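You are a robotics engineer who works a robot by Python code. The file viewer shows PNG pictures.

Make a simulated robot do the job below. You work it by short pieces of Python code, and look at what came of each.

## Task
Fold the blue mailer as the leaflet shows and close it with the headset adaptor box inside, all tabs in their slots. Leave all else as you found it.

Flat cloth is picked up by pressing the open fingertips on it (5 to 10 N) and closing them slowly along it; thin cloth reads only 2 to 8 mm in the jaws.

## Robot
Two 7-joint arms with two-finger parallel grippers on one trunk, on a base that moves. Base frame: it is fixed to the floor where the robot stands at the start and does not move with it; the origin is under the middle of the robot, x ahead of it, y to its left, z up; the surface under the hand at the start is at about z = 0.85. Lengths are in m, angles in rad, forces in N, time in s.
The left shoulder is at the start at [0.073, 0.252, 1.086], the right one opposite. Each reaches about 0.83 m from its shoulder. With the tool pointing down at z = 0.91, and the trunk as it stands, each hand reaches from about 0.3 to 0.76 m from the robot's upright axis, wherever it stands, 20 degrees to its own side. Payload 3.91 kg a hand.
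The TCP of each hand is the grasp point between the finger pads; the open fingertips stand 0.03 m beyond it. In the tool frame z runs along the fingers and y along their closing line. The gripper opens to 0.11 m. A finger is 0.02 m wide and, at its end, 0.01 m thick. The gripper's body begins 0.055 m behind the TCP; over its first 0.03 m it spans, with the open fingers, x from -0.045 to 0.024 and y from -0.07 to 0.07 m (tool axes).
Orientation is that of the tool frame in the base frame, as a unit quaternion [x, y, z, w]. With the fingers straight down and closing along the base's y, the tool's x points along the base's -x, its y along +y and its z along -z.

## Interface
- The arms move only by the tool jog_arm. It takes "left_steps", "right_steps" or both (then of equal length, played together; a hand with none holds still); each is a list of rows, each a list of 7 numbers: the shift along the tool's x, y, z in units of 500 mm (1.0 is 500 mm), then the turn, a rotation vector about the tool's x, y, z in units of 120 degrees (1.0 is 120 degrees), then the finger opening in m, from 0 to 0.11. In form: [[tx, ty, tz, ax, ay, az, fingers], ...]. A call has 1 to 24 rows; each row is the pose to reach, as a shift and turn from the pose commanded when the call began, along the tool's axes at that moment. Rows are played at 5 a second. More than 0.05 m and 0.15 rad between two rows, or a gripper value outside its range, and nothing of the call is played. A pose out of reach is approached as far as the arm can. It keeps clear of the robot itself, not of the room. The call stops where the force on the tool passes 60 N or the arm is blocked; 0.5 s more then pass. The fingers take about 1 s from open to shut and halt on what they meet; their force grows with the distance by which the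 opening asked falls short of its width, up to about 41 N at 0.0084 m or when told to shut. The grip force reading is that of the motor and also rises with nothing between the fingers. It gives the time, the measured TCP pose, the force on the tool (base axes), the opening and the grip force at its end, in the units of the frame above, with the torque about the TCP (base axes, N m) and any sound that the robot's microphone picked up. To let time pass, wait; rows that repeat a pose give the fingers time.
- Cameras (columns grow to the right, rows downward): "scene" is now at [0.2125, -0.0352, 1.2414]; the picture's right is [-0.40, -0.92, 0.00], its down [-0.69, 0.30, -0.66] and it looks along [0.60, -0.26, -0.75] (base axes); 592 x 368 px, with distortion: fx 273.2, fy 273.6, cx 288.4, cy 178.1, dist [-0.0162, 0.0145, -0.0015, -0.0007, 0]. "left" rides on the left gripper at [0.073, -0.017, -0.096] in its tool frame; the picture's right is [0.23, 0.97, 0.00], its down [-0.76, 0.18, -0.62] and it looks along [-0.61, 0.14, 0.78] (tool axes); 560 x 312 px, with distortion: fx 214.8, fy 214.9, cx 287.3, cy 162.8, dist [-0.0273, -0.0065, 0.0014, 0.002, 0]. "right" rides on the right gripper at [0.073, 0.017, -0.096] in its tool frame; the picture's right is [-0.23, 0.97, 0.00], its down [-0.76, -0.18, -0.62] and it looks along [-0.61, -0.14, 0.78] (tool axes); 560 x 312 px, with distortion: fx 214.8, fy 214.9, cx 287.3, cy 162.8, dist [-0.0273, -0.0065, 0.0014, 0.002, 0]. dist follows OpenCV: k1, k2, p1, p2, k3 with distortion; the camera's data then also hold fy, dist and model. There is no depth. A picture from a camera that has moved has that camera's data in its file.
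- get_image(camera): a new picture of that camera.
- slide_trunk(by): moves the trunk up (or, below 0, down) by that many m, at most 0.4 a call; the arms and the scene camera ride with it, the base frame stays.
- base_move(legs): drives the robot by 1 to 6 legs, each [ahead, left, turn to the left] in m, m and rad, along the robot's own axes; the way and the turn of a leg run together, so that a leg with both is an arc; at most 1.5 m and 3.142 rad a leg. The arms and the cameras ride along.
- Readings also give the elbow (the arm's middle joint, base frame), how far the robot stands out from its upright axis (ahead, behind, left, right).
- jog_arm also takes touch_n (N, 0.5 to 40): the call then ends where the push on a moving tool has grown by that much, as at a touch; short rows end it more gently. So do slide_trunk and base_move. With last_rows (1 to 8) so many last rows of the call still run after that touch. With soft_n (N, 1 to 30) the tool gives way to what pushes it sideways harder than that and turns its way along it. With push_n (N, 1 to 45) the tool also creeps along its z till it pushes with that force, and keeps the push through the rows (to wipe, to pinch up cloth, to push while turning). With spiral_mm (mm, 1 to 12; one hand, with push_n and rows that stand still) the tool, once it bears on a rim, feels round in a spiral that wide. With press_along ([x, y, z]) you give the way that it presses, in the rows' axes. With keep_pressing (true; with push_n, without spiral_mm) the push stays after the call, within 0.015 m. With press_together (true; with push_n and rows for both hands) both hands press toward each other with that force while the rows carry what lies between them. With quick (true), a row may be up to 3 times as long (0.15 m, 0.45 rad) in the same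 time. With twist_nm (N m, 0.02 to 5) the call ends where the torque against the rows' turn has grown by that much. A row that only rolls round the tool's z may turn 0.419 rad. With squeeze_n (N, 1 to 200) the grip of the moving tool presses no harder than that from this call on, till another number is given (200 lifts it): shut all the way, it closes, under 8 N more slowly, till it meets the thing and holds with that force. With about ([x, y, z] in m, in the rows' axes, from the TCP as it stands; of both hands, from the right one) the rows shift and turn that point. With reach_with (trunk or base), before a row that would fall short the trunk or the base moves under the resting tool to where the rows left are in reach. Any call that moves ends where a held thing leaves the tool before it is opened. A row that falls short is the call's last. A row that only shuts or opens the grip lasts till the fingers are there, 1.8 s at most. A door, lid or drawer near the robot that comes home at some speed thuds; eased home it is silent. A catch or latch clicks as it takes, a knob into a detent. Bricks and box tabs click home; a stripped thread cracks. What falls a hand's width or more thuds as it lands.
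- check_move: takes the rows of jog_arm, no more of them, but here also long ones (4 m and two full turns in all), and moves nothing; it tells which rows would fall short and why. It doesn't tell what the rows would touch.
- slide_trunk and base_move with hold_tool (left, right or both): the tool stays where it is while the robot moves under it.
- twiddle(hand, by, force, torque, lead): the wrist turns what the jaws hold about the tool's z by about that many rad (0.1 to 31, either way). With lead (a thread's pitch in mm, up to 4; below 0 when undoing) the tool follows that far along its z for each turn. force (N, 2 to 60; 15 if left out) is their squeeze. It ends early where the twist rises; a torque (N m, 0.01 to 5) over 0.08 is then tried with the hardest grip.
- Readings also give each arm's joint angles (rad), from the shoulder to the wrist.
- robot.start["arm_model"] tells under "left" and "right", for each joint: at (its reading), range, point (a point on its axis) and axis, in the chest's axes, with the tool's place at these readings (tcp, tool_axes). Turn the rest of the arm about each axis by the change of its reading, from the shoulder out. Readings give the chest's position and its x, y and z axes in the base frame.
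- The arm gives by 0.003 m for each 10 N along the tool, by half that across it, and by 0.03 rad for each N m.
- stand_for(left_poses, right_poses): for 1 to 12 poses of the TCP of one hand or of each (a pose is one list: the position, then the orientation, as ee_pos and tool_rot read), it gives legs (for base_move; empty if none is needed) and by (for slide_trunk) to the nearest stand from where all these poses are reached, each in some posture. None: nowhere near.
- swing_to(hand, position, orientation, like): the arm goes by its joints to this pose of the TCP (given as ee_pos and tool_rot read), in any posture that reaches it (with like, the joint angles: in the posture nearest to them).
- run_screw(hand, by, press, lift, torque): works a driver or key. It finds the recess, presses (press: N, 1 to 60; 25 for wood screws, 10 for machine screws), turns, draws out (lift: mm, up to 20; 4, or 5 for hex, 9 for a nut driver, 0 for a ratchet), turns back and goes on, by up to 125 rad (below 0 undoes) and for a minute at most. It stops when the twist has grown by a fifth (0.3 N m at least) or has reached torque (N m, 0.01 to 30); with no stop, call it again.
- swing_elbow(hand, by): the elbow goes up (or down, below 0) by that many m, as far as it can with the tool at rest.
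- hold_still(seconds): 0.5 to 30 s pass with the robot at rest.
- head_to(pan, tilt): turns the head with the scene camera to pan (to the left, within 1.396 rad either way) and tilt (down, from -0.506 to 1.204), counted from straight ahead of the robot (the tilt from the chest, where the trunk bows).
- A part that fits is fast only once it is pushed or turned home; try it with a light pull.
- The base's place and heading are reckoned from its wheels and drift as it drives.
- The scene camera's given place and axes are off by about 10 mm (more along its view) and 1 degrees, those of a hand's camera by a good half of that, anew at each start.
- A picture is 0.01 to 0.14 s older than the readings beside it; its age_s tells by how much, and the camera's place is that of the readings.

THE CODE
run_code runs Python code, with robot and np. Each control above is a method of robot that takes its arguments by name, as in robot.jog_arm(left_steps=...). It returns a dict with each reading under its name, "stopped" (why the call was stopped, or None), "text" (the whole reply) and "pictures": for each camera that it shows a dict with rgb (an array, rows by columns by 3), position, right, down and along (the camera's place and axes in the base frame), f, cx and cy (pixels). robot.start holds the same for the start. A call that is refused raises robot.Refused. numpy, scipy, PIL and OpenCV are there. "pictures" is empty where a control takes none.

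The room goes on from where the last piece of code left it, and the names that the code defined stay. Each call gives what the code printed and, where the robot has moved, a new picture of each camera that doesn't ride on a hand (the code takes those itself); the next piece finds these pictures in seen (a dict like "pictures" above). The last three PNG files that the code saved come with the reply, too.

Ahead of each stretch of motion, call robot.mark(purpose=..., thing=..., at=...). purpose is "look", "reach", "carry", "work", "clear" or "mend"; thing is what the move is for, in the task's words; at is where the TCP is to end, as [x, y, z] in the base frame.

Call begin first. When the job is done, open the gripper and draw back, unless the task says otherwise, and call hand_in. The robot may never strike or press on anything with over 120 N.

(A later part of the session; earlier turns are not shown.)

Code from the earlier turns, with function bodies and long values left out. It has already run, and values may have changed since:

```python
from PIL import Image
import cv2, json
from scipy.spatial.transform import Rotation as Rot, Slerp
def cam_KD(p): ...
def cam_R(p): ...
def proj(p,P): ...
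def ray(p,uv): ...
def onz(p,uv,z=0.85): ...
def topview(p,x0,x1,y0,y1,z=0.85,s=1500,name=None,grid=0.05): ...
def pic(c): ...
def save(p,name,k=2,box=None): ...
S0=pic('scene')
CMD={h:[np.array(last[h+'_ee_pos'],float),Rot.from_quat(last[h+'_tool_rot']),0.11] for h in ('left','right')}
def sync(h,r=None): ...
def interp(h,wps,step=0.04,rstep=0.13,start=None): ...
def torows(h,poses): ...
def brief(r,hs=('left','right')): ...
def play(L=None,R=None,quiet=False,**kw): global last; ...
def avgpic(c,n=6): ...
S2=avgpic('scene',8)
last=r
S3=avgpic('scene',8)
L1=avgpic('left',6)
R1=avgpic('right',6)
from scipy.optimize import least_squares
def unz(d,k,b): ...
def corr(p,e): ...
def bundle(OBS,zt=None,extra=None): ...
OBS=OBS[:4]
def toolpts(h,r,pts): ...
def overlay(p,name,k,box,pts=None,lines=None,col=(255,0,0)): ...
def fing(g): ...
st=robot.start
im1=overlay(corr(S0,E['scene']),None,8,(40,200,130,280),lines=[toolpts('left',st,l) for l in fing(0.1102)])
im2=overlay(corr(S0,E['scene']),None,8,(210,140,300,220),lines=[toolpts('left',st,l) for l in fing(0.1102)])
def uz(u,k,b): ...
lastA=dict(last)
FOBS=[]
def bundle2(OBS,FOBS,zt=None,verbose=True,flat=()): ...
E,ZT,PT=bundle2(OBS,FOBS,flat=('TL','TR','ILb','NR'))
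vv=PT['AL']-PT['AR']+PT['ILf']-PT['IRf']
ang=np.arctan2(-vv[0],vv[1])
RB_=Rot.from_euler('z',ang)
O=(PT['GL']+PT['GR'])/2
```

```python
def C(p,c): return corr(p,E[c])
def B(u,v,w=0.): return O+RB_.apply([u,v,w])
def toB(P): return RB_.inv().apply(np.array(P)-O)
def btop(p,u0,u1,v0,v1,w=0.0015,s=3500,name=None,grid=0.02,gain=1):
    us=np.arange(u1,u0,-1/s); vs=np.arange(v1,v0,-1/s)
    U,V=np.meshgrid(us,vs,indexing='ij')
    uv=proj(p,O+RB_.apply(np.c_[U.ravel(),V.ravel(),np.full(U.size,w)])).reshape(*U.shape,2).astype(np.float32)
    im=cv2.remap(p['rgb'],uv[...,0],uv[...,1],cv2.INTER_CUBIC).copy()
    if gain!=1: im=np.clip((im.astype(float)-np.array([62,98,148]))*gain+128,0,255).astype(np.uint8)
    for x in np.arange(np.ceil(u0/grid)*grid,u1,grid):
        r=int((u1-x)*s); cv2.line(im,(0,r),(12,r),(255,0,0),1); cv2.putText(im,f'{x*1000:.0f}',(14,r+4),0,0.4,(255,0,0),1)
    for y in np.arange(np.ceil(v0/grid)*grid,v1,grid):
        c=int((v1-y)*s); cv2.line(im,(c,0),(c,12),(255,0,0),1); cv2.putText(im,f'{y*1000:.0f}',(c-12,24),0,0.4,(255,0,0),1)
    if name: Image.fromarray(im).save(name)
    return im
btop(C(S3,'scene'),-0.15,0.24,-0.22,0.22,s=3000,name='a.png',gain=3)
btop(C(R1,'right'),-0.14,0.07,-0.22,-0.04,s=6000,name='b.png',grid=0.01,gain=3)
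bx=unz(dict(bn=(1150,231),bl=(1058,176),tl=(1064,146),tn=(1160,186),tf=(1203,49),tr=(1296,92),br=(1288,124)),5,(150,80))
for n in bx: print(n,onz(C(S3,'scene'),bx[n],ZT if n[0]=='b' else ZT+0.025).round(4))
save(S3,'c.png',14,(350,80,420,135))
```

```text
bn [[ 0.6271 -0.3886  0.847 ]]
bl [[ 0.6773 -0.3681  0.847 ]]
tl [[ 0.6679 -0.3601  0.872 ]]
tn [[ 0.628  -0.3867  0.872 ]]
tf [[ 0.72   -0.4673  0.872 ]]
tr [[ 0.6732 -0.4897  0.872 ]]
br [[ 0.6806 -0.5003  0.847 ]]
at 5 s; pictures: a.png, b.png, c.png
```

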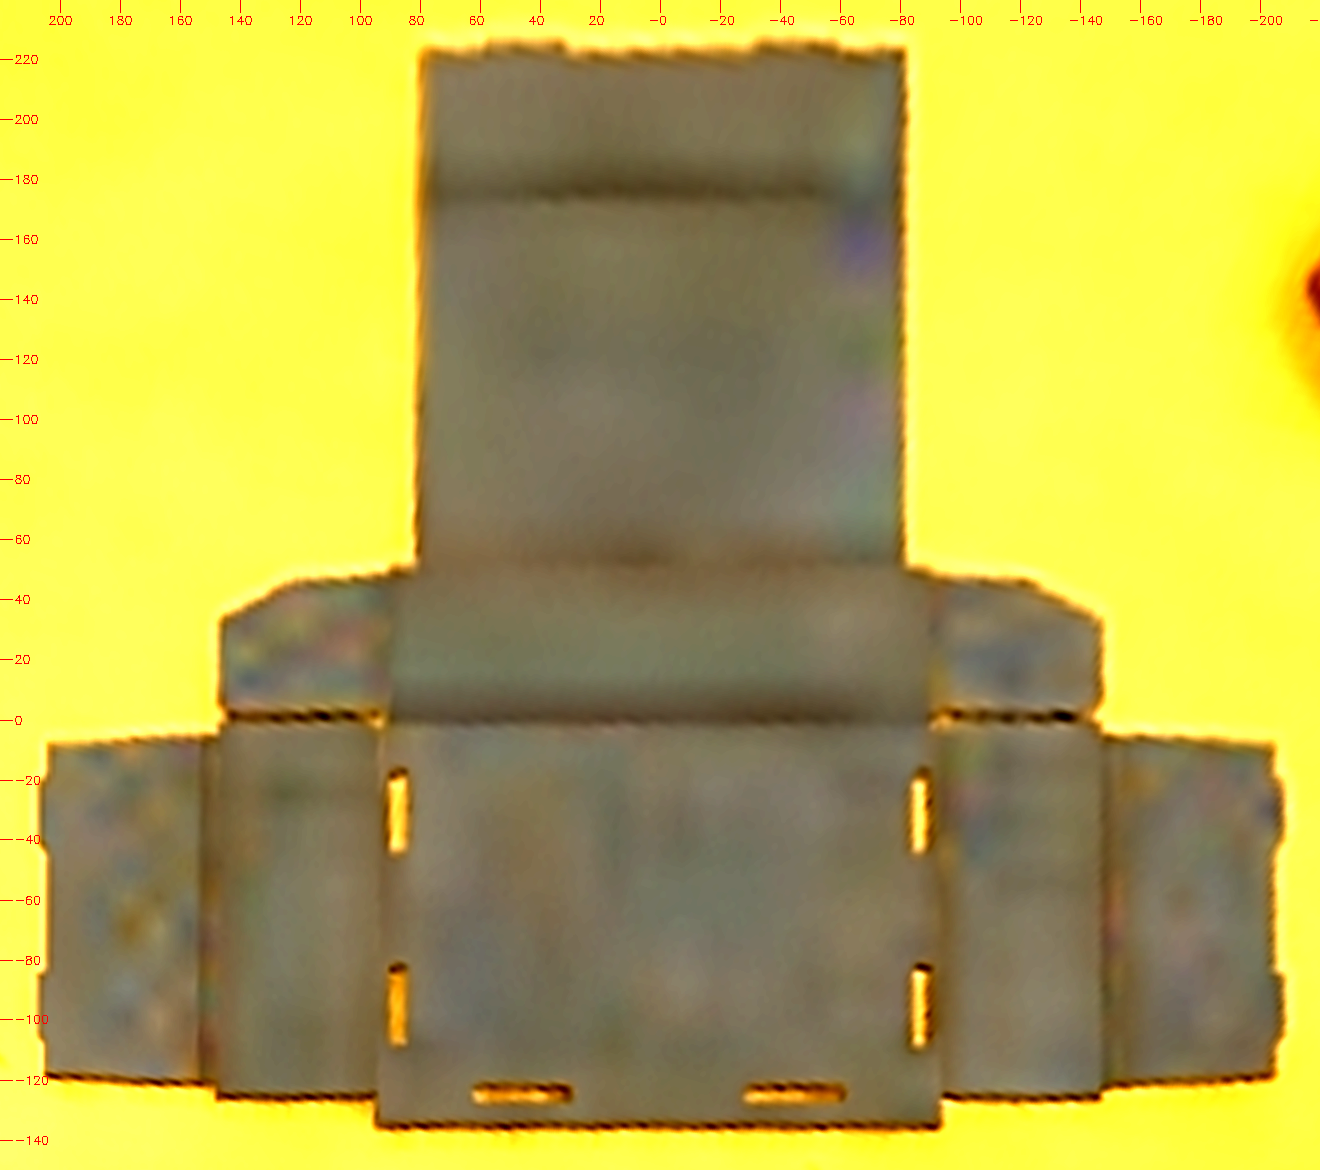

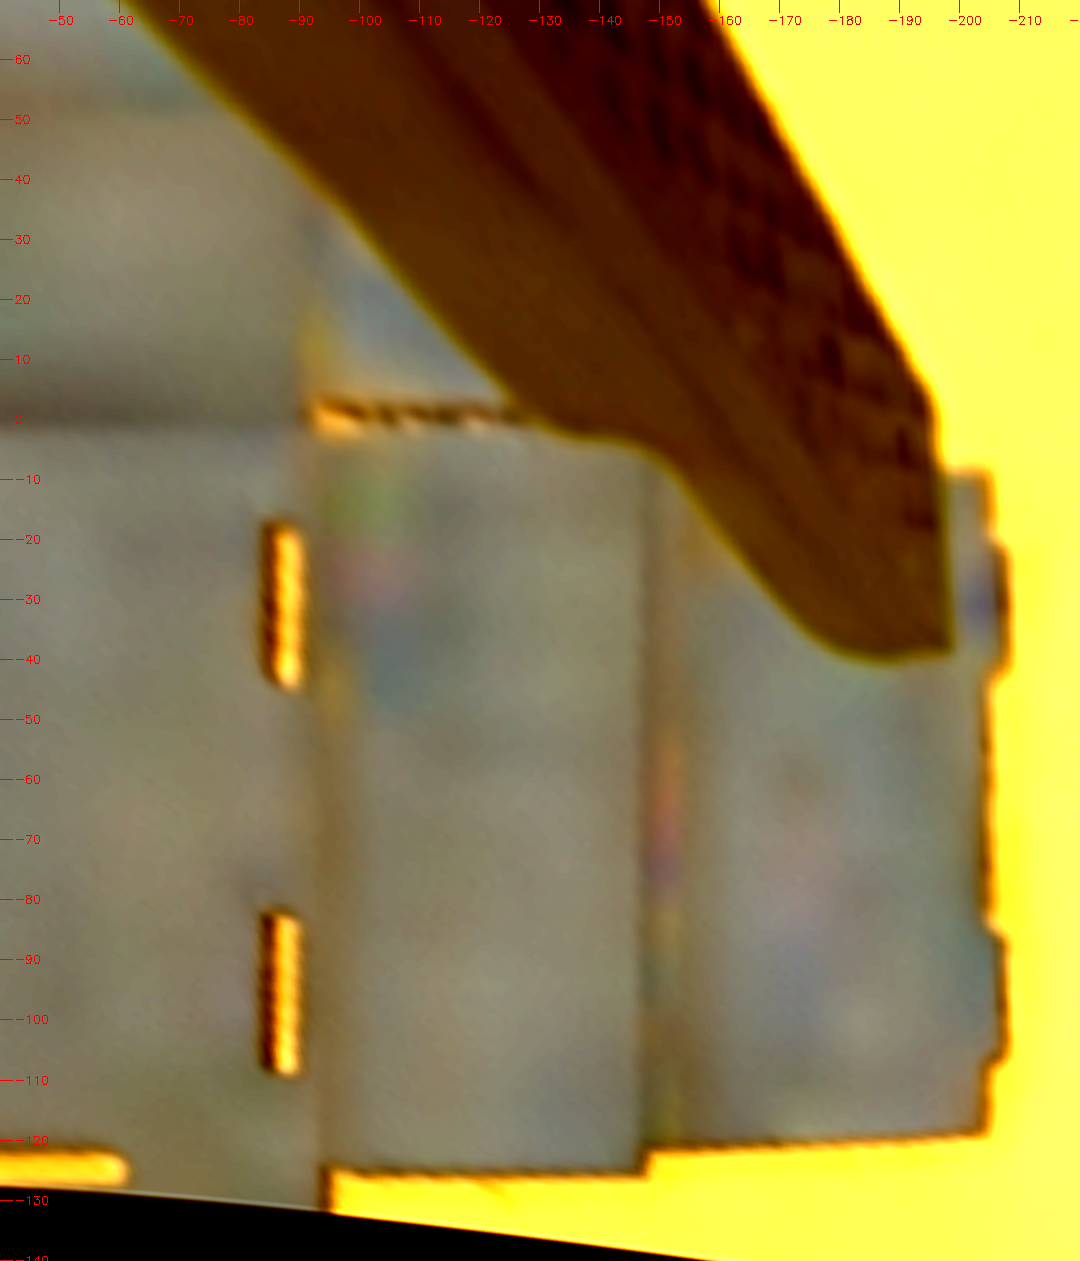

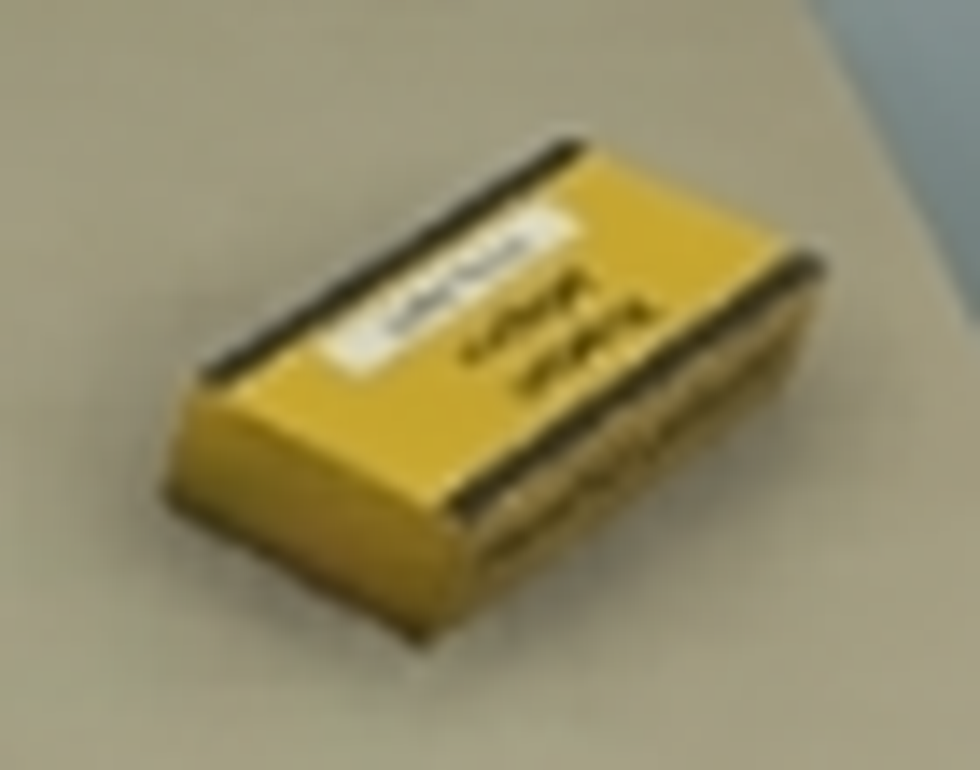

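```python
rad=np.radians
def ori(az,t,roll=0):
    a,t=rad(az),rad(t)
    z=np.array([-np.sin(t)*np.cos(a),-np.sin(t)*np.sin(a),-np.cos(t)]); x=np.array([-np.cos(t)*np.cos(a),-np.cos(t)*np.sin(a),np.sin(t)])
    return RB_*Rot.from_matrix(np.c_[x,np.cross(z,x),z])*Rot.from_euler('z',rad(roll))
def tip(P,R,off=(0,0,0.03)): return np.array(P)-R.apply(off)
# mailer model (flat coordinates, mm)
def T_h(pt,ax,a):
    R=Rot.from_rotvec(np.array(ax,float)*rad(a)).as_matrix(); T=np.eye(4); T[:3,:3]=R; T[:3,3]=np.array(pt)-R@np.array(pt); return T
A0=dict(back=0,lid=0,flap=0,earL=0,earR=0,wL=0,sL=0,iL=0,wR=0,sR=0,iR=0)
def panels(**k):
    a={**A0,**k}; h=0.75; out={}
    def add(n,T,poly): 
        P=np.c_[np.array(poly,float),np.full(len(poly),h),np.ones(len(poly))]@T.T; out[n]=P[:,:3]/1000
    add('base',np.eye(4),[(-135.4,-93.5),(-135.4,93.5),(-1,93.5),(-1,-93.5)])
    Tb=T_h((-1,0,h),(0,-1,0),a['back']); add('back',Tb,[(-1,-90.5),(-1,90.5),(52,90.5),(52,-90.5)])
    Tl=Tb@T_h((52,0,h),(0,-1,0),a['lid']); add('lid',Tl,[(52,-81.5),(52,81.5),(174.5,81.5),(174.5,-81.5)])
    Tf=Tl@T_h((174.5,0,h),(0,-1,0),a['flap']); add('flap',Tf,[(174.5,-81.5),(174.5,81.5),(223,81.5),(223,58),(226,57),(226,32),(223,31),(223,-31),(226,-32),(226,-57),(223,-58),(223,-81.5)])
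    for s,n in ((1,'L'),(-1,'R')):
        add('ear'+n,Tb@T_h((0,s*90.5,h),(s,0,0),a['ear'+n]),[(2,s*90.5),(2,s*144),(5,s*147),(33,s*147),(46,s*122),(49,s*90.5)])
        Tw=T_h((0,s*93.5,h),(s,0,0),a['w'+n]); add('w'+n,Tw,[(-126,s*93.5),(-126,s*147),(-2,s*147),(-2,s*93.5)])
        Ts=Tw@T_h((0,s*147,h),(s,0,0),a['s'+n]); add('s'+n,Ts,[(-122,s*147),(-122,s*153.5),(-5,s*153.5),(-5,s*147)])
        Ti=Ts@T_h((0,s*153.5,h),(s,0,0),a['i'+n]); add('i'+n,Ti,[(-122,s*153.5),(-118.7,s*204.3),(-107,s*204.3),(-106,s*207.3),(-86,s*207.3),(-85,s*204.3),(-43,s*204.3),(-42,s*207.3),(-21,s*207.3),(-20,s*204.3),(-8,s*204.3),(-5,s*153.5)])
        for j,(u0,u1) in enumerate(((-109,-82),(-44,-17))): add(f'slot{n}{j}',np.eye(4),[(u0,s*84),(u0,s*90),(u1,s*90),(u1,s*84)])
        add('slotF'+n,np.eye(4),[(-127.5,s*28),(-127.5,s*61),(-122,s*61),(-122,s*28)])
    return {n:O+RB_.apply(P) for n,P in out.items()}
def mlines(**k): return [np.vstack([P,P[:1]]) for P in panels(**k).values()]
def ppts(P,d=0.005):
    c=P.mean(0); Q=np.vstack([P,P[:1]]); e=np.concatenate([np.linspace(a,b,max(2,int(np.linalg.norm(b-a)/d)+1)) for a,b in zip(Q[:-1],Q[1:])])
    return np.concatenate([c+(e-c)*f for f in np.linspace(0.1,1,8)])
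def gboxes(h,g):
    sy=-1 if h=='left' else 1
    bs={'body':([-0.045,-0.072,-0.12],[0.024,0.072,-0.055]),'wrist':([-0.05,-0.05,-0.25],[0.05,0.05,-0.12]),'cam':([0.055,sy*0.02-0.028,-0.14],[0.112,sy*0.02+0.028,-0.082]),'camarm':([0.02,sy*0.01-0.015,-0.16],[0.08,sy*0.01+0.015,-0.12])}
    for s,n in ((1,'+'),(-1,'-')):
        ys=sorted([s*g/2,s*(g/2+0.01)]); bs['tip'+n]=([-0.01,ys[0],0.008],[0.01,ys[1],0.03])
        ys=sorted([s*g/2,s*(g/2+0.016)]); bs['fin'+n]=([-0.012,ys[0],-0.055],[0.012,ys[1],0.008])
    return {n:(np.array(a),np.array(b)) for n,(a,b) in bs.items()}
def sdbox(P,a,b):
    q=np.abs(P-(a+b)/2)-(b-a)/2
    return np.linalg.norm(np.maximum(q,0),axis=1)+np.minimum(q.max(1),0)
def gpts(h,pose,skip=()):
    out=[]
    for n,(a,b) in gboxes(h,pose[2]).items():
        if n.startswith(tuple(skip)) and skip: continue
        G=np.stack(np.meshgrid(*[np.linspace(a[i],b[i],6) for i in range(3)]),-1).reshape(-1,3); out.append(G)
    return pose[0]+pose[1].apply(np.concatenate(out))
def clear(h,pose,objs,skip=('tip',),n=3):
    res=[]
    for on,P in objs.items():
        Pt=pose[1].inv().apply(P-pose[0])
        for bn,(a,b) in gboxes(h,pose[2]).items():
            if skip and bn.startswith(tuple(skip)): continue
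            res.append((round(float(sdbox(Pt,a,b).min())*1000),bn,on))
    res.append((round(float(gpts(h,pose,('tip','fin'))[:,2].min()-ZT)*1000),'any','table'))
    return sorted(res)[:n]
def mobj(**k): return {n:ppts(P) for n,P in panels(**k).items() if not n.startswith('slot')}
def chk(L=None,R=None):
    a={h+'_steps':torows(h,v) for h,v in (('left',L),('right',R)) if v}
    r=robot.check_move(**a); print(r['text'])
RH=ori(115,52); HOLD_L=(tip(B(-0.085,0.055,0.0015),RH,(-0.01,0,0.03)),RH,0.065)
for b in (90,110,120,130): print(b,clear('left',HOLD_L,mobj(back=b),skip=('tip','fin')))
chk(L=[HOLD_L])
def lidpose(phi,t,ins,r=0.093,dn=0.0):
    R=ori(-90,t); f=rad(phi)
    P=B(-0.001+r*np.cos(f)+dn*np.sin(f),-0.0815+ins,r*np.sin(f)-dn*np.cos(f))
    return (tip(P,R,(0.01,0,0.03)),R,0.0)
seq=[lidpose(0,0,0),lidpose(15,0,0),lidpose(25,60,0),lidpose(60,60,0.015,dn=0.01),lidpose(90,60,0.015,dn=0.011),lidpose(120,60,0.015,dn=0.011)]
for s,b in zip(seq,(0,15,25,60,90,120)): print(b,clear('right',s,{**mobj(back=b),'L':gpts('left',HOLD_L)},skip=('tip','fin')))
chk(R=seq)
overlay(C(S3,'scene'),'a.png',5,(150,80,450,290),lines=mlines())
```

```text
90 [(26, 'any', 'table'), (26, 'body', 'iL'), (26, 'body', 'sL')]
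110 [(0, 'cam', 'flap'), (0, 'cam', 'lid'), (26, 'any', 'table')]
120 [(-9, 'cam', 'flap'), (-1, 'cam', 'lid'), (26, 'any', 'table')]
130 [(6, 'cam', 'lid'), (7, 'cam', 'flap'), (26, 'any', 'table')]
every row is in reach
0 [(84, 'body', 'back'), (84, 'body', 'earR'), (84, 'body', 'lid')]
15 [(63, 'body', 'flap'), (63, 'body', 'lid'), (95, 'body', 'back')]
25 [(34, 'any', 'table'), (38, 'body', 'iR'), (40, 'body', 'earR')]
60 [(40, 'cam', 'flap'), (45, 'body', 'earR'), (52, 'body', 'lid')]
90 [(34, 'cam', 'flap'), (52, 'body', 'lid'), (57, 'body', 'earR')]
120 [(52, 'body', 'lid'), (53, 'body', 'flap'), (55, 'body', 'earR')]
right hand would fall short: row 1 (row 1: joint 2 at its end (1 is at the shoulder); short by 0.005 m and 0.017 rad; another posture of the arm reaches the last pose; with reach_with the robot looks for a place from which the rows are in reach)
at 5 s; pictures: scene, a.png
```

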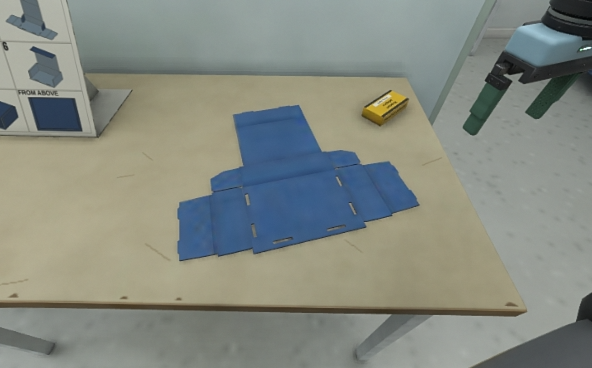

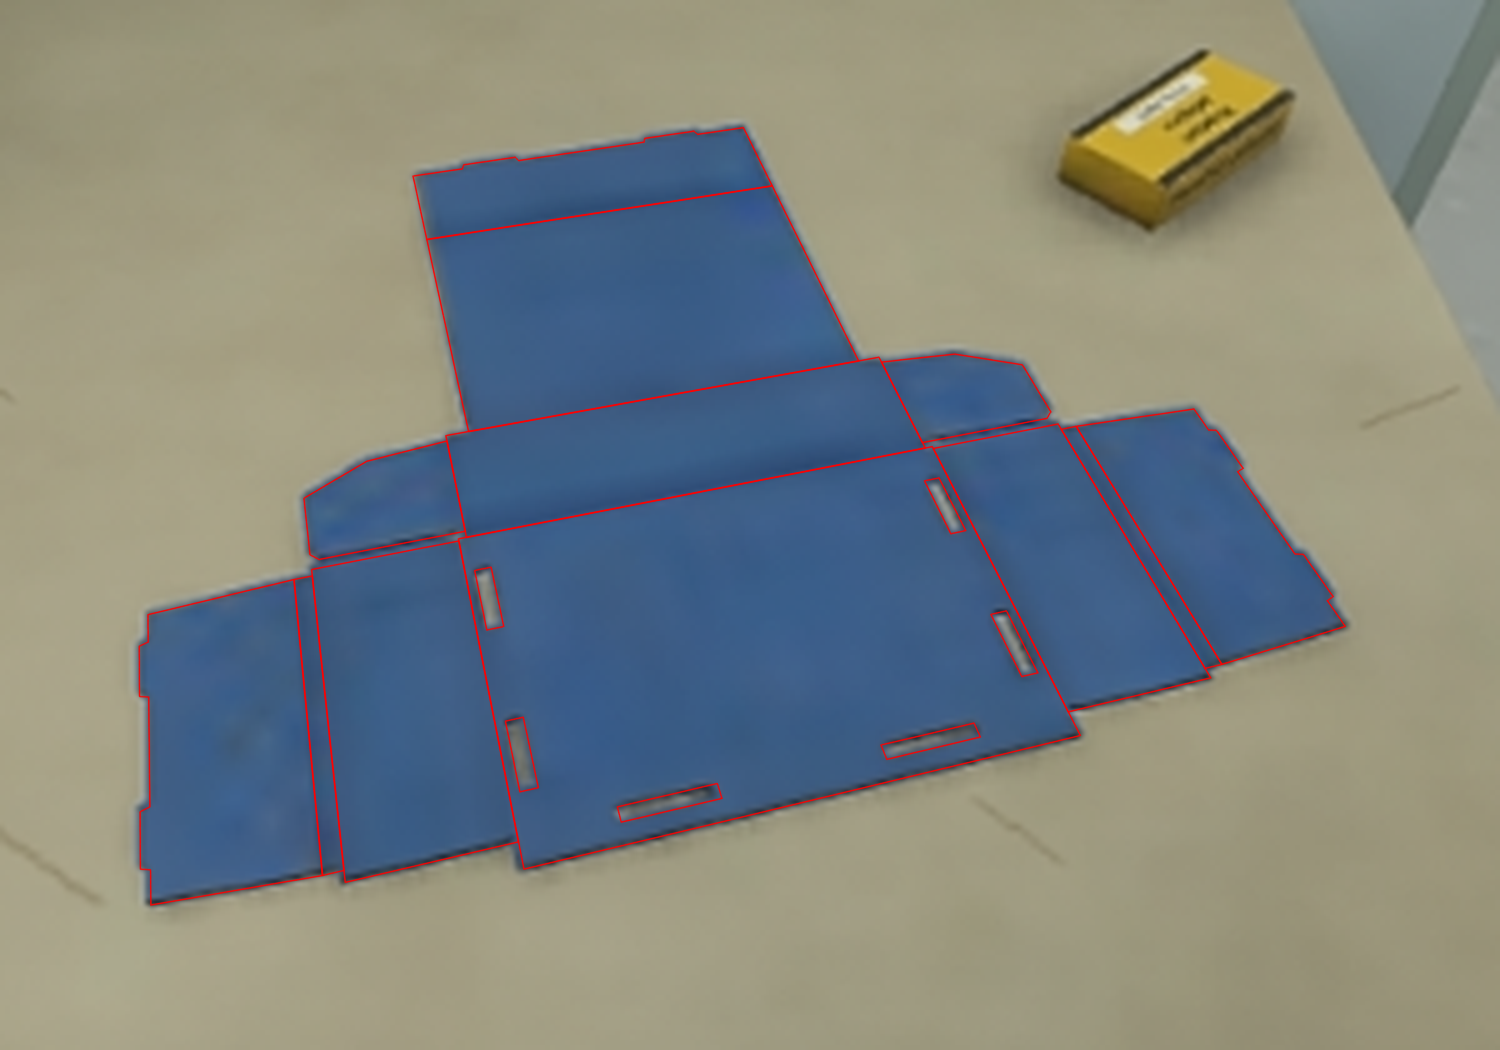

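```python
AM=robot.start['arm_model']
def fk(h,q,r=None,allp=False):
    r=r or last; m=AM[h]; R=np.eye(3); t=np.zeros(3); pts=[]; axs=[]
    for i in range(7):
        p=np.array(m['point'][i]); a=np.array(m['axis'][i]); a=a/np.linalg.norm(a)
        pts.append(R@p+t); axs.append(R@a)
        Ri=Rot.from_rotvec(a*(q[i]-m['at'][i])).as_matrix()
        t=t+R@(p-Ri@p); R=R@Ri
    Rc=np.array(r['chest axes']).T; pc=np.array(r['chest position'])
    P=pc+Rc@(R@np.array(m['tcp'])+t); Rt=Rot.from_matrix(Rc@R@np.array(m['tool_axes']).T)
    if allp: return P,Rt,pc+np.array(pts)@Rc.T,np.array(axs)@Rc.T
    return P,Rt
for h in('left','right'):
    P,Rt=fk(h,last[h+'_joint angles']); print(P.round(4),last[h+'_ee_pos'],Rt.as_quat().round(3))
LIM=np.array(AM['left']['range'])
def ik(h,pose,q0,r=None,it=60):
    q=np.array(q0,float)
    for _ in range(it):
        P,Rt,pts,axs=fk(h,q,r,True)
        e=np.r_[pose[0]-P,(pose[1]*Rt.inv()).as_rotvec()*0.3]
        if np.linalg.norm(e)<2e-4: break
        J=np.vstack([np.cross(axs,P-pts).T,axs.T*0.3])
        dq=J.T@np.linalg.solve(J@J.T+1e-4*np.eye(6),e); dq*=min(1,0.3/np.abs(dq).max())
        q=np.clip(q+dq,LIM[:,0],LIM[:,1])
    return q,np.linalg.norm(e)
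def postures(h,pose,n=60):
    rng=np.random.default_rng(0); out=[]
    for _ in range(n):
        q,e=ik(h,pose,rng.uniform(LIM[:,0],LIM[:,1]))
        if e<1e-3: out.append((round(float(np.minimum(q-LIM[:,0],LIM[:,1]-q).min()),2),q.round(2).tolist(),fk(h,q,None,True)[2][3].round(2).tolist()))
    return sorted(out,key=lambda o:o[1])
for o in postures('right',seq[0]): print(o)
print()
for o in postures('right',seq[4],30): print(o)
```

```text
[0.4003 0.2591 1.0608] [0.4002, 0.2585, 1.0609] [-0.  1.  0. -0.]
[ 0.4289 -0.4361  1.0218] [0.4294, -0.4367, 1.0214] [-0.001  1.    -0.     0.   ]
(0.0, [1.59, -0.4, 0.61, 1.24, -0.81, -2.01, 1.21], [0.36, -0.14, 0.96])
(0.0, [1.59, -0.4, 0.61, 1.24, 2.33, 2.01, -1.93], [0.36, -0.14, 0.96])
(0.0, [1.6, -0.4, 0.63, 1.24, -0.82, -2.0, 1.2], [0.36, -0.14, 0.96])
(0.0, [1.6, 0.35, -0.64, 1.24, -2.33, 2.01, -1.03], [0.36, -0.35, 0.96])
(0.0, [1.6, 0.36, -0.64, 1.24, -2.33, 2.01, -1.03], [0.36, -0.35, 0.96])
(0.05, [1.64, 0.4, -0.74, 1.24, -2.23, 1.96, -0.98], [0.36, -0.36, 0.97])
(0.07, [1.67, 0.42, -0.8, 1.24, 0.97, -1.93, 2.18], [0.36, -0.37, 0.97])
(0.18, [1.76, 0.49, -1.01, 1.24, -2.0, 1.83, -0.9], [0.37, -0.39, 1.0])
(0.35, [1.94, 0.56, -1.35, 1.24, -1.74, 1.65, -0.85], [0.37, -0.4, 1.05])
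(0.36, [1.95, 0.56, -1.35, 1.24, -1.74, 1.65, -0.85], [0.37, -0.4, 1.05])
(0.38, [1.98, 0.56, -1.41, 1.24, -1.7, 1.62, -0.84], [0.37, -0.4, 1.05])
(0.42, [2.02, 0.57, -1.49, 1.24, 1.49, -1.58, 2.3], [0.37, -0.41, 1.07])
(0.45, [2.05, 0.57, -1.54, 1.24, 1.53, -1.55, 2.3], [0.37, -0.41, 1.07])
(0.57, [2.18, 0.56, -1.77, 1.24, -1.46, 1.44, -0.84], [0.37, -0.4, 1.1])
(0.62, [2.24, 0.55, -1.88, 1.24, 1.76, -1.39, 2.29], [0.37, -0.4, 1.12])
(0.48, [2.34, 0.51, -2.08, 1.24, 1.91, -1.28, 2.26], [0.37, -0.39, 1.15])
(0.49, [2.34, 0.51, -2.07, 1.24, 1.9, -1.28, 2.26], [0.37, -0.39, 1.14])
(0.41, [2.38, 0.49, -2.16, 1.24, -1.17, 1.24, -0.89], [0.37, -0.39, 1.16])
(0.2, [2.48, 0.41, -2.37, 1.24, -0.99, 1.13, -0.96], [0.37, -0.37, 1.18])
(0.15, [2.5, 0.39, -2.42, 1.24, -0.94, 1.11, -0.98], [0.37, -0.36, 1.19])
(0.0, [2.56, -0.38, 2.57, 1.24, -2.34, -1.05, 1.21], [0.37, -0.14, 1.2])
(0.0, [2.56, 0.32, -2.57, 1.24, -0.78, 1.04, -1.04], [0.37, -0.34, 1.2])

(0.0, [-1.15, 2.06, 1.59, 1.6, 2.52, -1.03, 1.82], [0.26, -0.53, 1.07])
(0.32, [-0.51, 2.25, 0.63, 1.6, 0.05, 0.9, -1.82], [0.28, -0.5, 1.18])
(0.31, [-0.5, 2.26, 0.61, 1.6, 0.07, 0.9, -1.84], [0.28, -0.5, 1.18])
(0.0, [-0.41, 2.36, 0.42, 1.6, -2.86, -0.92, 1.15], [0.29, -0.48, 1.21])
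(0.0, [-0.41, 2.36, 0.42, 1.6, -2.86, -0.92, 1.15], [0.29, -0.48, 1.21])
(0.0, [-0.41, 2.36, 0.42, 1.6, -2.86, -0.92, 1.15], [0.29, -0.48, 1.21])
(0.0, [1.2, 0.29, 0.16, 1.6, -1.74, 2.0, -0.94], [0.29, -0.35, 0.86])
(0.0, [1.21, 0.28, 0.16, 1.6, -1.74, 2.01, -0.95], [0.29, -0.35, 0.86])
(0.0, [1.21, 0.28, 0.16, 1.6, -1.74, 2.01, -0.95], [0.29, -0.35, 0.86])
(0.0, [1.21, 0.28, 0.16, 1.6, 1.4, -2.01, 2.2], [0.29, -0.35, 0.86])
(0.0, [1.21, 0.28, 0.16, 1.6, 1.4, -2.01, 2.2], [0.29, -0.35, 0.86])
(0.59, [1.31, 0.83, -0.49, 1.6, -1.2, 1.42, -1.0], [0.26, -0.49, 0.94])
(0.69, [1.39, 0.91, -0.66, 1.6, -1.09, 1.32, -1.05], [0.25, -0.5, 0.96])
(0.0, [2.43, -0.32, 2.18, 1.6, 1.74, 2.01, -2.62], [0.38, -0.17, 1.18])
(0.01, [2.45, -0.31, 2.2, 1.6, -1.41, -1.99, 0.52], [0.38, -0.17, 1.18])
(0.03, [2.46, -0.3, 2.22, 1.6, 1.71, 1.97, -2.63], [0.38, -0.18, 1.18])
(0.14, [2.59, 0.93, -2.43, 1.6, -0.04, 0.9, -1.76], [0.27, -0.51, 1.17])
(0.11, [2.6, 0.92, -2.46, 1.6, -0.01, 0.9, -1.78], [0.27, -0.51, 1.17])
(0.03, [2.64, 0.89, -2.53, 1.6, 0.07, 0.9, -1.84], [0.28, -0.5, 1.18])
at 5 s; pictures: none, as the robot has not moved
```

```python
Sc=C(S3,'scene')
edge=onz(Sc,[[407,77],[150,74],[527,312],[0,301]],ZT); print(edge.round(3))
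nrm=np.cross(edge[1]-edge[0],[0,0,1]); nrm/=np.linalg.norm(nrm); nrm*=-np.sign(nrm[0])
def dwall(P): return ((np.atleast_2d(P)-edge[0])@nrm).min()
q0=np.array(last['right_joint angles'])
for tgt in ([0.56,-0.31,0.98],[0.50,-0.33,1.0],[0.60,-0.28,0.94]):
    pose=(np.array(tgt),ori(-90,0),0.0)
    q1,e=ik('right',pose,[2.1,0.7,-1.5,1.5,-1.5,1.6,-0.84]); print(tgt,q1.round(2),e)
    for t in np.linspace(0,1,9):
        P,Rt,pts,_=fk('right',q0+(q1-q0)*t,None,True); G=gpts('right',(P,Rt,0.11))
        print('  ',P.round(2),'elbow',pts[3].round(2),'wall',round(dwall(G),3),'low',round(G[:,2].min()-ZT,3))
```

```text
[[ 0.796 -0.579  0.847]
 [ 1.027  0.109  0.847]
 [ 0.214 -0.37   0.847]
 [ 0.454  0.303  0.847]]
[0.56, -0.31, 0.98] [ 2.22  0.86 -1.49  1.56 -1.5   1.74 -0.8 ] 8.223891143662449e-07
   [ 0.43 -0.44  1.02] elbow [ 0.14 -0.55  1.22] wall 0.327 low 0.145
   [ 0.51 -0.52  1.04] elbow [ 0.11 -0.57  1.19] wall 0.242 low 0.152
   [ 0.56 -0.57  1.08] elbow [ 0.09 -0.58  1.14] wall 0.17 low 0.165
   [ 0.6  -0.55  1.12] elbow [ 0.1  -0.58  1.09] wall 0.152 low 0.175
   [ 0.61 -0.47  1.14] elbow [ 0.13 -0.58  1.06] wall 0.178 low 0.19
   [ 0.6  -0.36  1.12] elbow [ 0.18 -0.57  1.04] wall 0.178 low 0.171
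   [ 0.57 -0.27  1.06] elbow [ 0.23 -0.54  1.04] wall 0.209 low 0.146
   [ 0.55 -0.25  0.99] elbow [ 0.28 -0.52  1.07] wall 0.239 low 0.098
   [ 0.56 -0.31  0.98] elbow [ 0.31 -0.48  1.12] wall 0.228 low 0.103
[0.5, -0.33, 1.0] [ 2.25  1.03 -1.46  1.8  -1.44  1.79 -0.72] 1.3432047339157677e-05
   [ 0.43 -0.44  1.02] elbow [ 0.14 -0.55  1.22] wall 0.327 low 0.145
   [ 0.51 -0.51  1.05] elbow [ 0.11 -0.57  1.19] wall 0.246 low 0.157
   [ 0.56 -0.55  1.1 ] elbow [ 0.09 -0.58  1.15] wall 0.18 low 0.18
   [ 0.58 -0.52  1.15] elbow [ 0.09 -0.58  1.11] wall 0.175 low 0.202
   [ 0.58 -0.44  1.18] elbow [ 0.11 -0.58  1.08] wall 0.22 low 0.221
   [ 0.55 -0.33  1.15] elbow [ 0.15 -0.58  1.06] wall 0.221 low 0.205
   [ 0.51 -0.26  1.08] elbow [ 0.19 -0.56  1.06] wall 0.258 low 0.177
   [ 0.49 -0.26  1.01] elbow [ 0.23 -0.54  1.08] wall 0.288 low 0.124
   [ 0.5  -0.33  1.  ] elbow [ 0.27 -0.52  1.12] wall 0.278 low 0.123
[0.6, -0.28, 0.94] [ 2.15  0.72 -1.52  1.39 -1.55  1.66 -0.83] 4.5033351123437286e-05
   [ 0.43 -0.44  1.02] elbow [ 0.14 -0.55  1.22] wall 0.327 low 0.145
   [ 0.51 -0.53  1.03] elbow [ 0.11 -0.57  1.18] wall 0.241 low 0.144
   [ 0.56 -0.59  1.06] elbow [ 0.1  -0.58  1.13] wall 0.165 low 0.148
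   [ 0.6  -0.58  1.09] elbow [ 0.11 -0.58  1.08] wall 0.136 low 0.141
   [ 0.63 -0.49  1.1 ] elbow [ 0.14 -0.57  1.04] wall 0.15 low 0.154
   [ 0.63 -0.37  1.07] elbow [ 0.2  -0.55  1.02] wall 0.151 low 0.128
   [ 0.61 -0.26  1.01] elbow [ 0.25 -0.53  1.02] wall 0.173 low 0.101
   [ 0.59 -0.23  0.95] elbow [ 0.3  -0.49  1.05] wall 0.21 low 0.056
   [ 0.6  -0.28  0.94] elbow [ 0.34 -0.45  1.1 ] wall 0.199 low 0.063
at 5 s; pictures: none, as the robot has not moved
```

```python
from scipy.interpolate import PchipInterpolator
def smooth(h,wps,v=0.04,w=0.135,ease=True,start=None,n=None):
    K=[tuple(start or CMD[h])]
    for x in wps: K.append((np.array(x[0],float),x[1],x[2]))
    s=[0]
    for a,b in zip(K[:-1],K[1:]): s.append(s[-1]+max(np.linalg.norm(b[0]-a[0])/v,(a[1].inv()*b[1]).magnitude()/w,abs(b[2]-a[2])/0.03,1e-3))
    s=np.array(s); Q=[k[1].as_quat() for k in K]
    for i in range(1,len(Q)):
        if Q[i]@Q[i-1]<0: Q[i]=-Q[i]
    f=PchipInterpolator(s,np.array([np.r_[k[0],q,k[2]] for k,q in zip(K,Q)]))
    ss=np.linspace(0,s[-1],400); Y=f(ss); Rs=Rot.from_quat(Y[:,3:7])
    d=np.maximum.reduce([np.linalg.norm(np.diff(Y[:,:3],axis=0),axis=1)/v,(Rs[:-1].inv()*Rs[1:]).magnitude()/w,np.abs(np.diff(Y[:,7]))/0.03,np.full(399,1e-6)])
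    c=np.r_[0,np.cumsum(d)]; N=max(n or 1,int(np.ceil(c[-1]+(1 if ease else 0))))
    wt=np.ones(N)
    if ease and N>2: wt[0]=wt[-1]=0.5
    tt=np.interp(np.cumsum(wt)/wt.sum()*c[-1],c,ss); Y=f(tt)
    return [(y[:3],Rot.from_quat(y[3:7]),float(y[7])) for y in Y]
def both(wl,wr,**k):
    n=max(len(smooth('left',wl,**k)),len(smooth('right',wr,**k)))
    return smooth('left',wl,n=n,**k),smooth('right',wr,n=n,**k)
def up(pose,dz,g=None): return (pose[0]+np.array([0,0,dz]),pose[1],pose[2] if g is None else g)
RH=ori(100,58); HOLD_L=(tip(B(-0.083,0.062,0.0015),RH,(-0.01,0,0.03)),RH,0.065)
for b in (90,110,120,130): print(b,clear('left',HOLD_L,mobj(back=b),skip=('tip','fin')))
tgt=np.array([0.585,-0.285,0.955]); q1,e=ik('right',(tgt,ori(-90,0),0),[2.15,0.75,-1.5,1.45,-1.5,1.7,-0.82])
robot.mark(purpose='reach',thing='blue mailer: lid edge',at=tgt.tolist())
r=robot.swing_to(hand='right',position=tgt.tolist(),orientation=ori(-90,0).as_quat().tolist(),like=q1.tolist()); last=r
CMD['right'][0]=tgt; CMD['right'][1]=ori(-90,0)
brief(r); print(r['right_joint angles'])
R2=avgpic('right',4); S4=avgpic('scene',4); last2=dict(last)
Rw=lidpose(0,0,-0.008)
pl,pr=both([up(HOLD_L,0.012)],[up(Rw,0.012)])
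chk(L=pl[:24],R=pr[:24]); print(len(pl))
overlay(C(R2,'right'),'a.png',2.5,(0,0,560,312),lines=mlines())
```

```text
90 [(16, 'body', 'iL'), (16, 'body', 'sL'), (16, 'body', 'wL')]
110 [(14, 'body', 'earL'), (15, 'cam', 'flap'), (15, 'cam', 'lid')]
120 [(9, 'cam', 'flap'), (11, 'body', 'earL'), (15, 'cam', 'lid')]
130 [(10, 'body', 'earL'), (16, 'body', 'iL'), (16, 'body', 'sL')]
left pos [0.4002 0.2585 1.0609] q [ 0.     1.     0.    -0.001] F [0.5, 0.2, 1.4] open 0.1102 gf 0.0 err [ 0.2 -1.5  0.9]
right pos [ 0.5857 -0.2858  0.9549] q [ 0.73   0.683  0.    -0.001] F [0.3, 0.3, -0.3] open 0.1101 gf 0.0 err [ 0.7 -0.8 -0.1]
{'stopped': None, 'time_s': 11.5}
[2.147, 0.759, -1.456, 1.459, -1.555, 1.717, -0.801]
every row is in reach
16
at 11 s; pictures: scene, a.png
```

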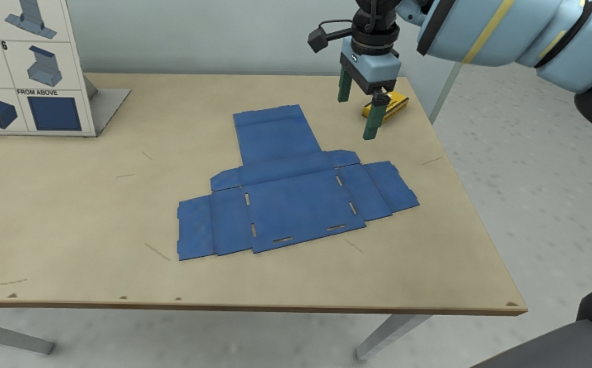

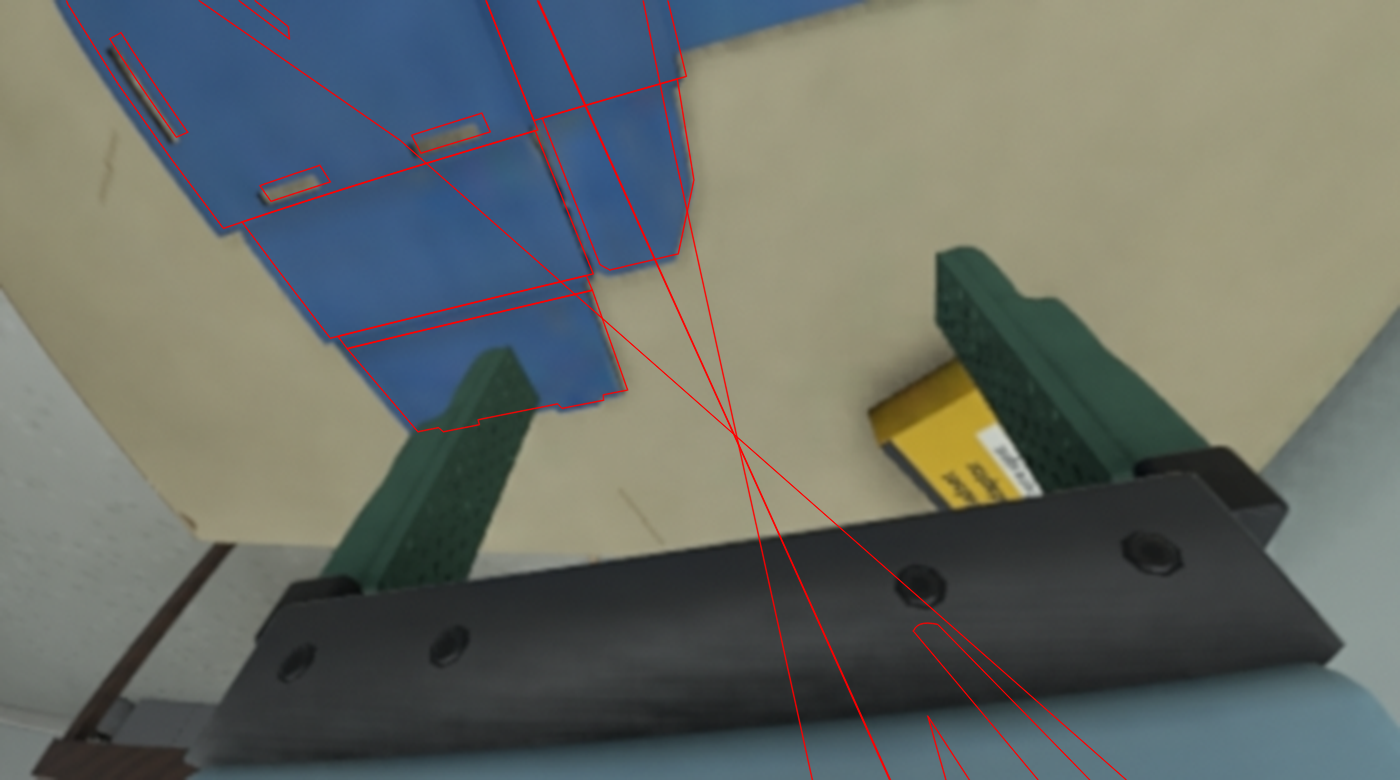

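```python
def proj(p,P):
    K,D=cam_KD(p); P=np.atleast_2d(np.array(P,float))
    Pc=(P-p['position'])@cam_R(p).T
    uv,_=cv2.projectPoints(Pc.reshape(-1,1,3),np.zeros(3),np.zeros(3),K,D)
    uv=uv.reshape(-1,2); uv[(Pc[:,2]<0.01)|(np.hypot(Pc[:,0],Pc[:,1])>1.8*Pc[:,2])]=-1e4
    return uv
def overlay(p,name,k,box=None,pts=None,lines=None,col=(255,0,0)):
    box=box or (0,0,p['rgb'].shape[1],p['rgb'].shape[0])
    im=np.array(Image.fromarray(p['rgb']).crop(box).resize((int((box[2]-box[0])*k),int((box[3]-box[1])*k)),Image.LANCZOS))
    f=lambda P:((proj(p,P)-np.array(box[:2])+0.5)*k-0.5)
    if pts is not None:
        for u in f(pts):
            if abs(u).max()<5000: cv2.circle(im,tuple(int(round(a)) for a in u),3,(255,255,0),-1)
    for l in lines or []:
        l=np.array(l); u=f(np.concatenate([np.linspace(a,b,12) for a,b in zip(l[:-1],l[1:])]))
        for a,b in zip(u[:-1],u[1:]):
            if max(np.abs(a).max(),np.abs(b).max())<6000: cv2.line(im,tuple(int(x) for x in np.round(a*8)),tuple(int(x) for x in np.round(b*8)),col,1,cv2.LINE_AA,3)
    if name: Image.fromarray(im).save(name)
    return im
print([round(gpts('left',p)[:,2].min()-ZT,3) for p in pl])
robot.mark(purpose='reach',thing='blue mailer: floor panel and lid edge',at=pl[-1][0].tolist())
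r=play(L=pl,R=pr); print(r['left_joint angles'],r['right_joint angles'])
L3=avgpic('left',4);R3=avgpic('right',4);S5=avgpic('scene',4); last3=dict(last)
overlay(C(L3,'left'),'a.png',2.5,lines=mlines());overlay(C(R3,'right'),'b.png',2.5,lines=mlines())
```

```text
[np.float64(0.174), np.float64(0.158), np.float64(0.143), np.float64(0.129), np.float64(0.116), np.float64(0.104), np.float64(0.093), np.float64(0.083), np.float64(0.073), np.float64(0.064), np.float64(0.055), np.float64(0.046), np.float64(0.037), np.float64(0.028), np.float64(0.019), np.float64(0.013)]
left pos [ 0.4606 -0.0557  0.8841] q [ 0.652 -0.584  0.36   0.325] F [0.5, 0.4, 0.4] open 0.0649 gf 0.1 err [-0.3 -1.3 -0.8]
right pos [ 0.6289 -0.2455  0.8889] q [ 0.73   0.683 -0.001  0.003] F [-0.6, 0.3, 0.2] open 0.0 gf 32.2 err [ 1.4  1.2 -0.1]
{'stopped': None, 'time_s': 15.3, "left joints allow a turn about the tool's z of": [4.189, -3.665], "right joints allow a turn about the tool's z of": [3.84, -2.094]}
[1.909, 0.552, -1.655, 1.943, -1.695, 0.45, -0.117] [2.053, 0.581, -1.496, 1.246, -1.635, 1.6, -0.841]
at 15 s; pictures: scene, a.png, b.png
```

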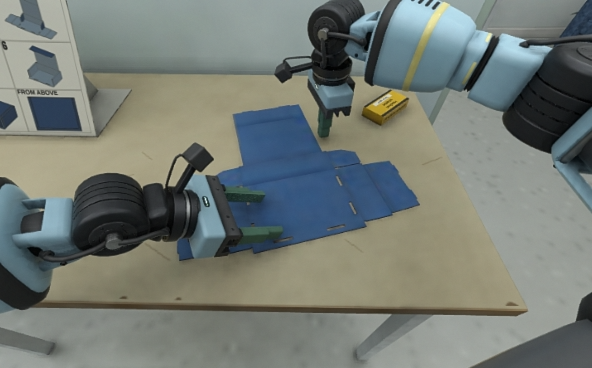

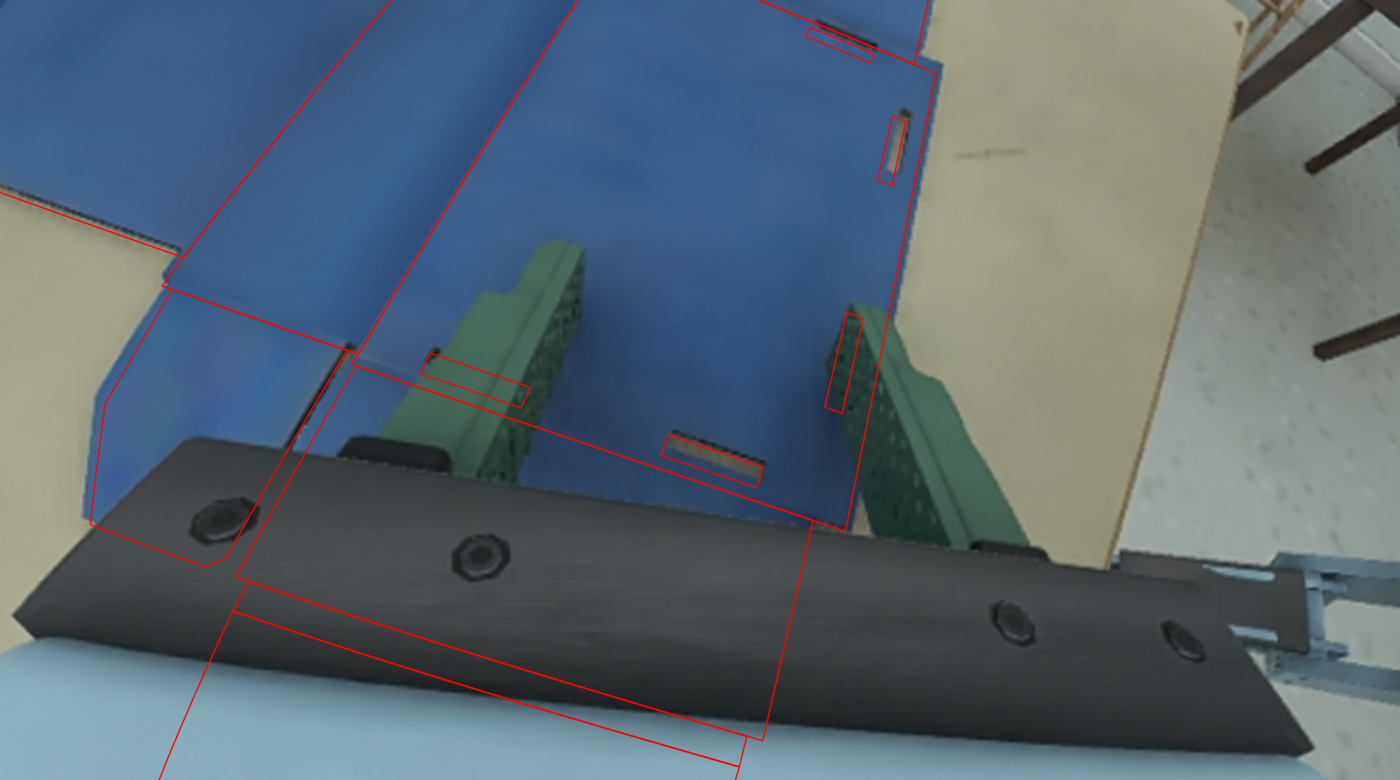

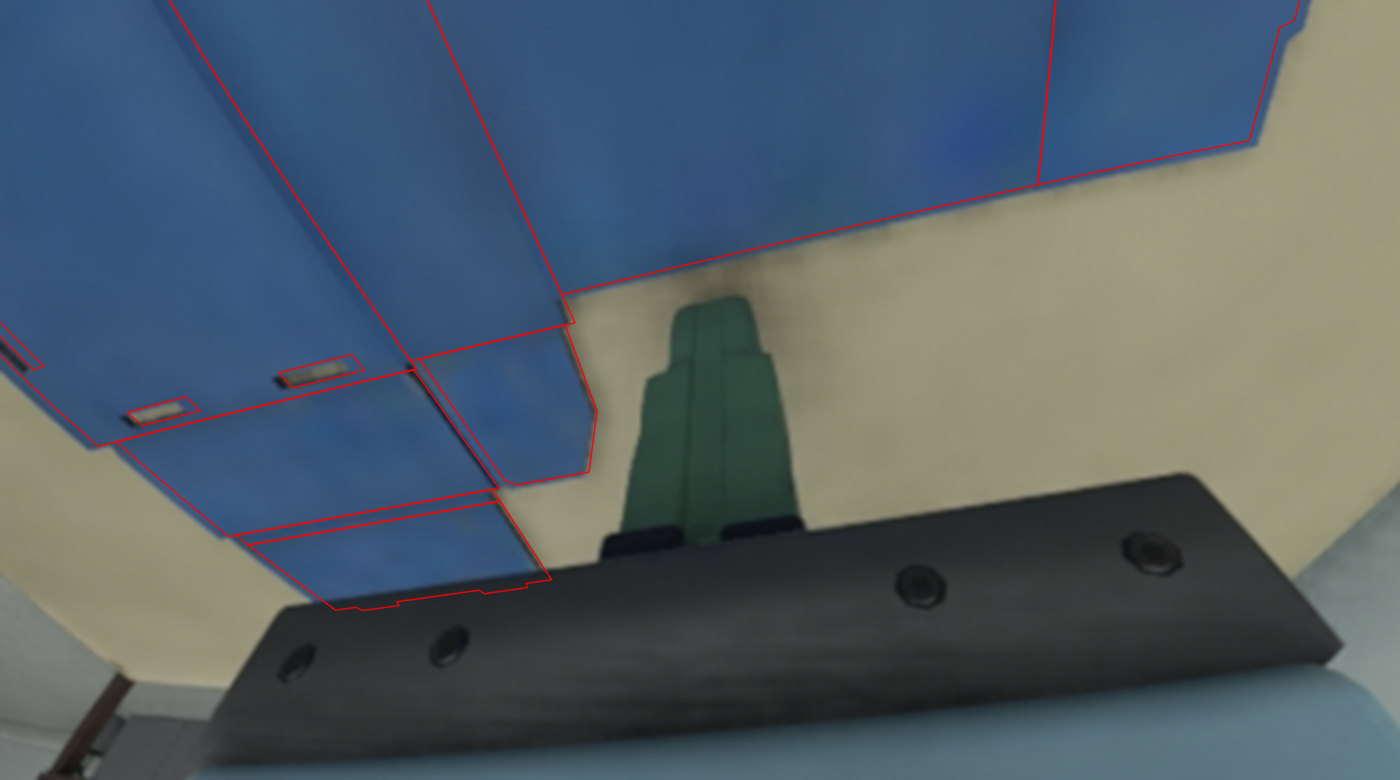

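```python
def lowz(h,r=None):
    r=r or last; g=r[h+'_opening']
    return toolpts(h,r,[[sx*0.01,sy*(g/2+d),0.03] for sx in(1,-1) for sy in(1,-1) for d in (0,0.01)])[:,2]
robot.mark(purpose='work',thing='blue mailer: hold floor panel down',at=HOLD_L[0].tolist())
r=play(L=interp('left',[up(HOLD_L,-0.003)],step=0.003),touch_n=3)
print(r['text'][:600]); print(lowz('left').round(4))
```

```text
STOPPED stopped in row 4 (left hand): the force on the tool changed by as much as was asked; the commanded pose now lies on the row's line, as far along as the tool got
left pos [ 0.462  -0.0547  0.8767] q [ 0.652 -0.583  0.361  0.324] F [0.9, 0.8, 0.8] open 0.0649 gf 0.1 err [0. 0. 0.]
{'stopped': "stopped in row 4 (left hand): the force on the tool changed by as much as was asked; the commanded pose now lies on the row's line, as far along as the tool got", 'time_s': 16.7, "left joints allow a turn about the tool's z of": [4.189, -3.665], 'stopped in row 4 (left hand)': "the force on the tool changed by as much as was asked; the commanded pose now lies on the row's line, as far along as the tool got"}
time_s: 16.7
left_ee_pos: [0.462, -0.0547, 0.8767]
left_tool_rot: [0.652, -0.583, 0.361, 0.324]
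left_wrist_force: [0.9, 0.8, 0.8]
left_ft_torque: [0.0, -0.04, 0.0]
left_opening: 0.0649
left_finger_force: 0.1
left_joint angles: [1.895, 0.548, -1.656, 1.934, -1.702, 0.445, -0.127]
left_elbow: [0.365, 0.3992, 1.0201]
right_ee_pos: [0.6289, -0.2457, 0.8891]
right_tool_rot: [0.73, 0.683, -0.001, 0.003]
right_wrist_force: [-0.2, 0.1, -0.1]
right_ft_torque: [0.02, 0.01, 0.0]
right_opening: 0.0
right_finger_force: 31.8
right_joint angles: [2.053, 0.581, -1.496, 1.246, -1.635, 1.6, -0.841]
right_elbow:
[0.8693 0.8694 0.8692 0.8692 0.8524 0.8524 0.8523 0.8523]
at 17 s; pictures: scene
```

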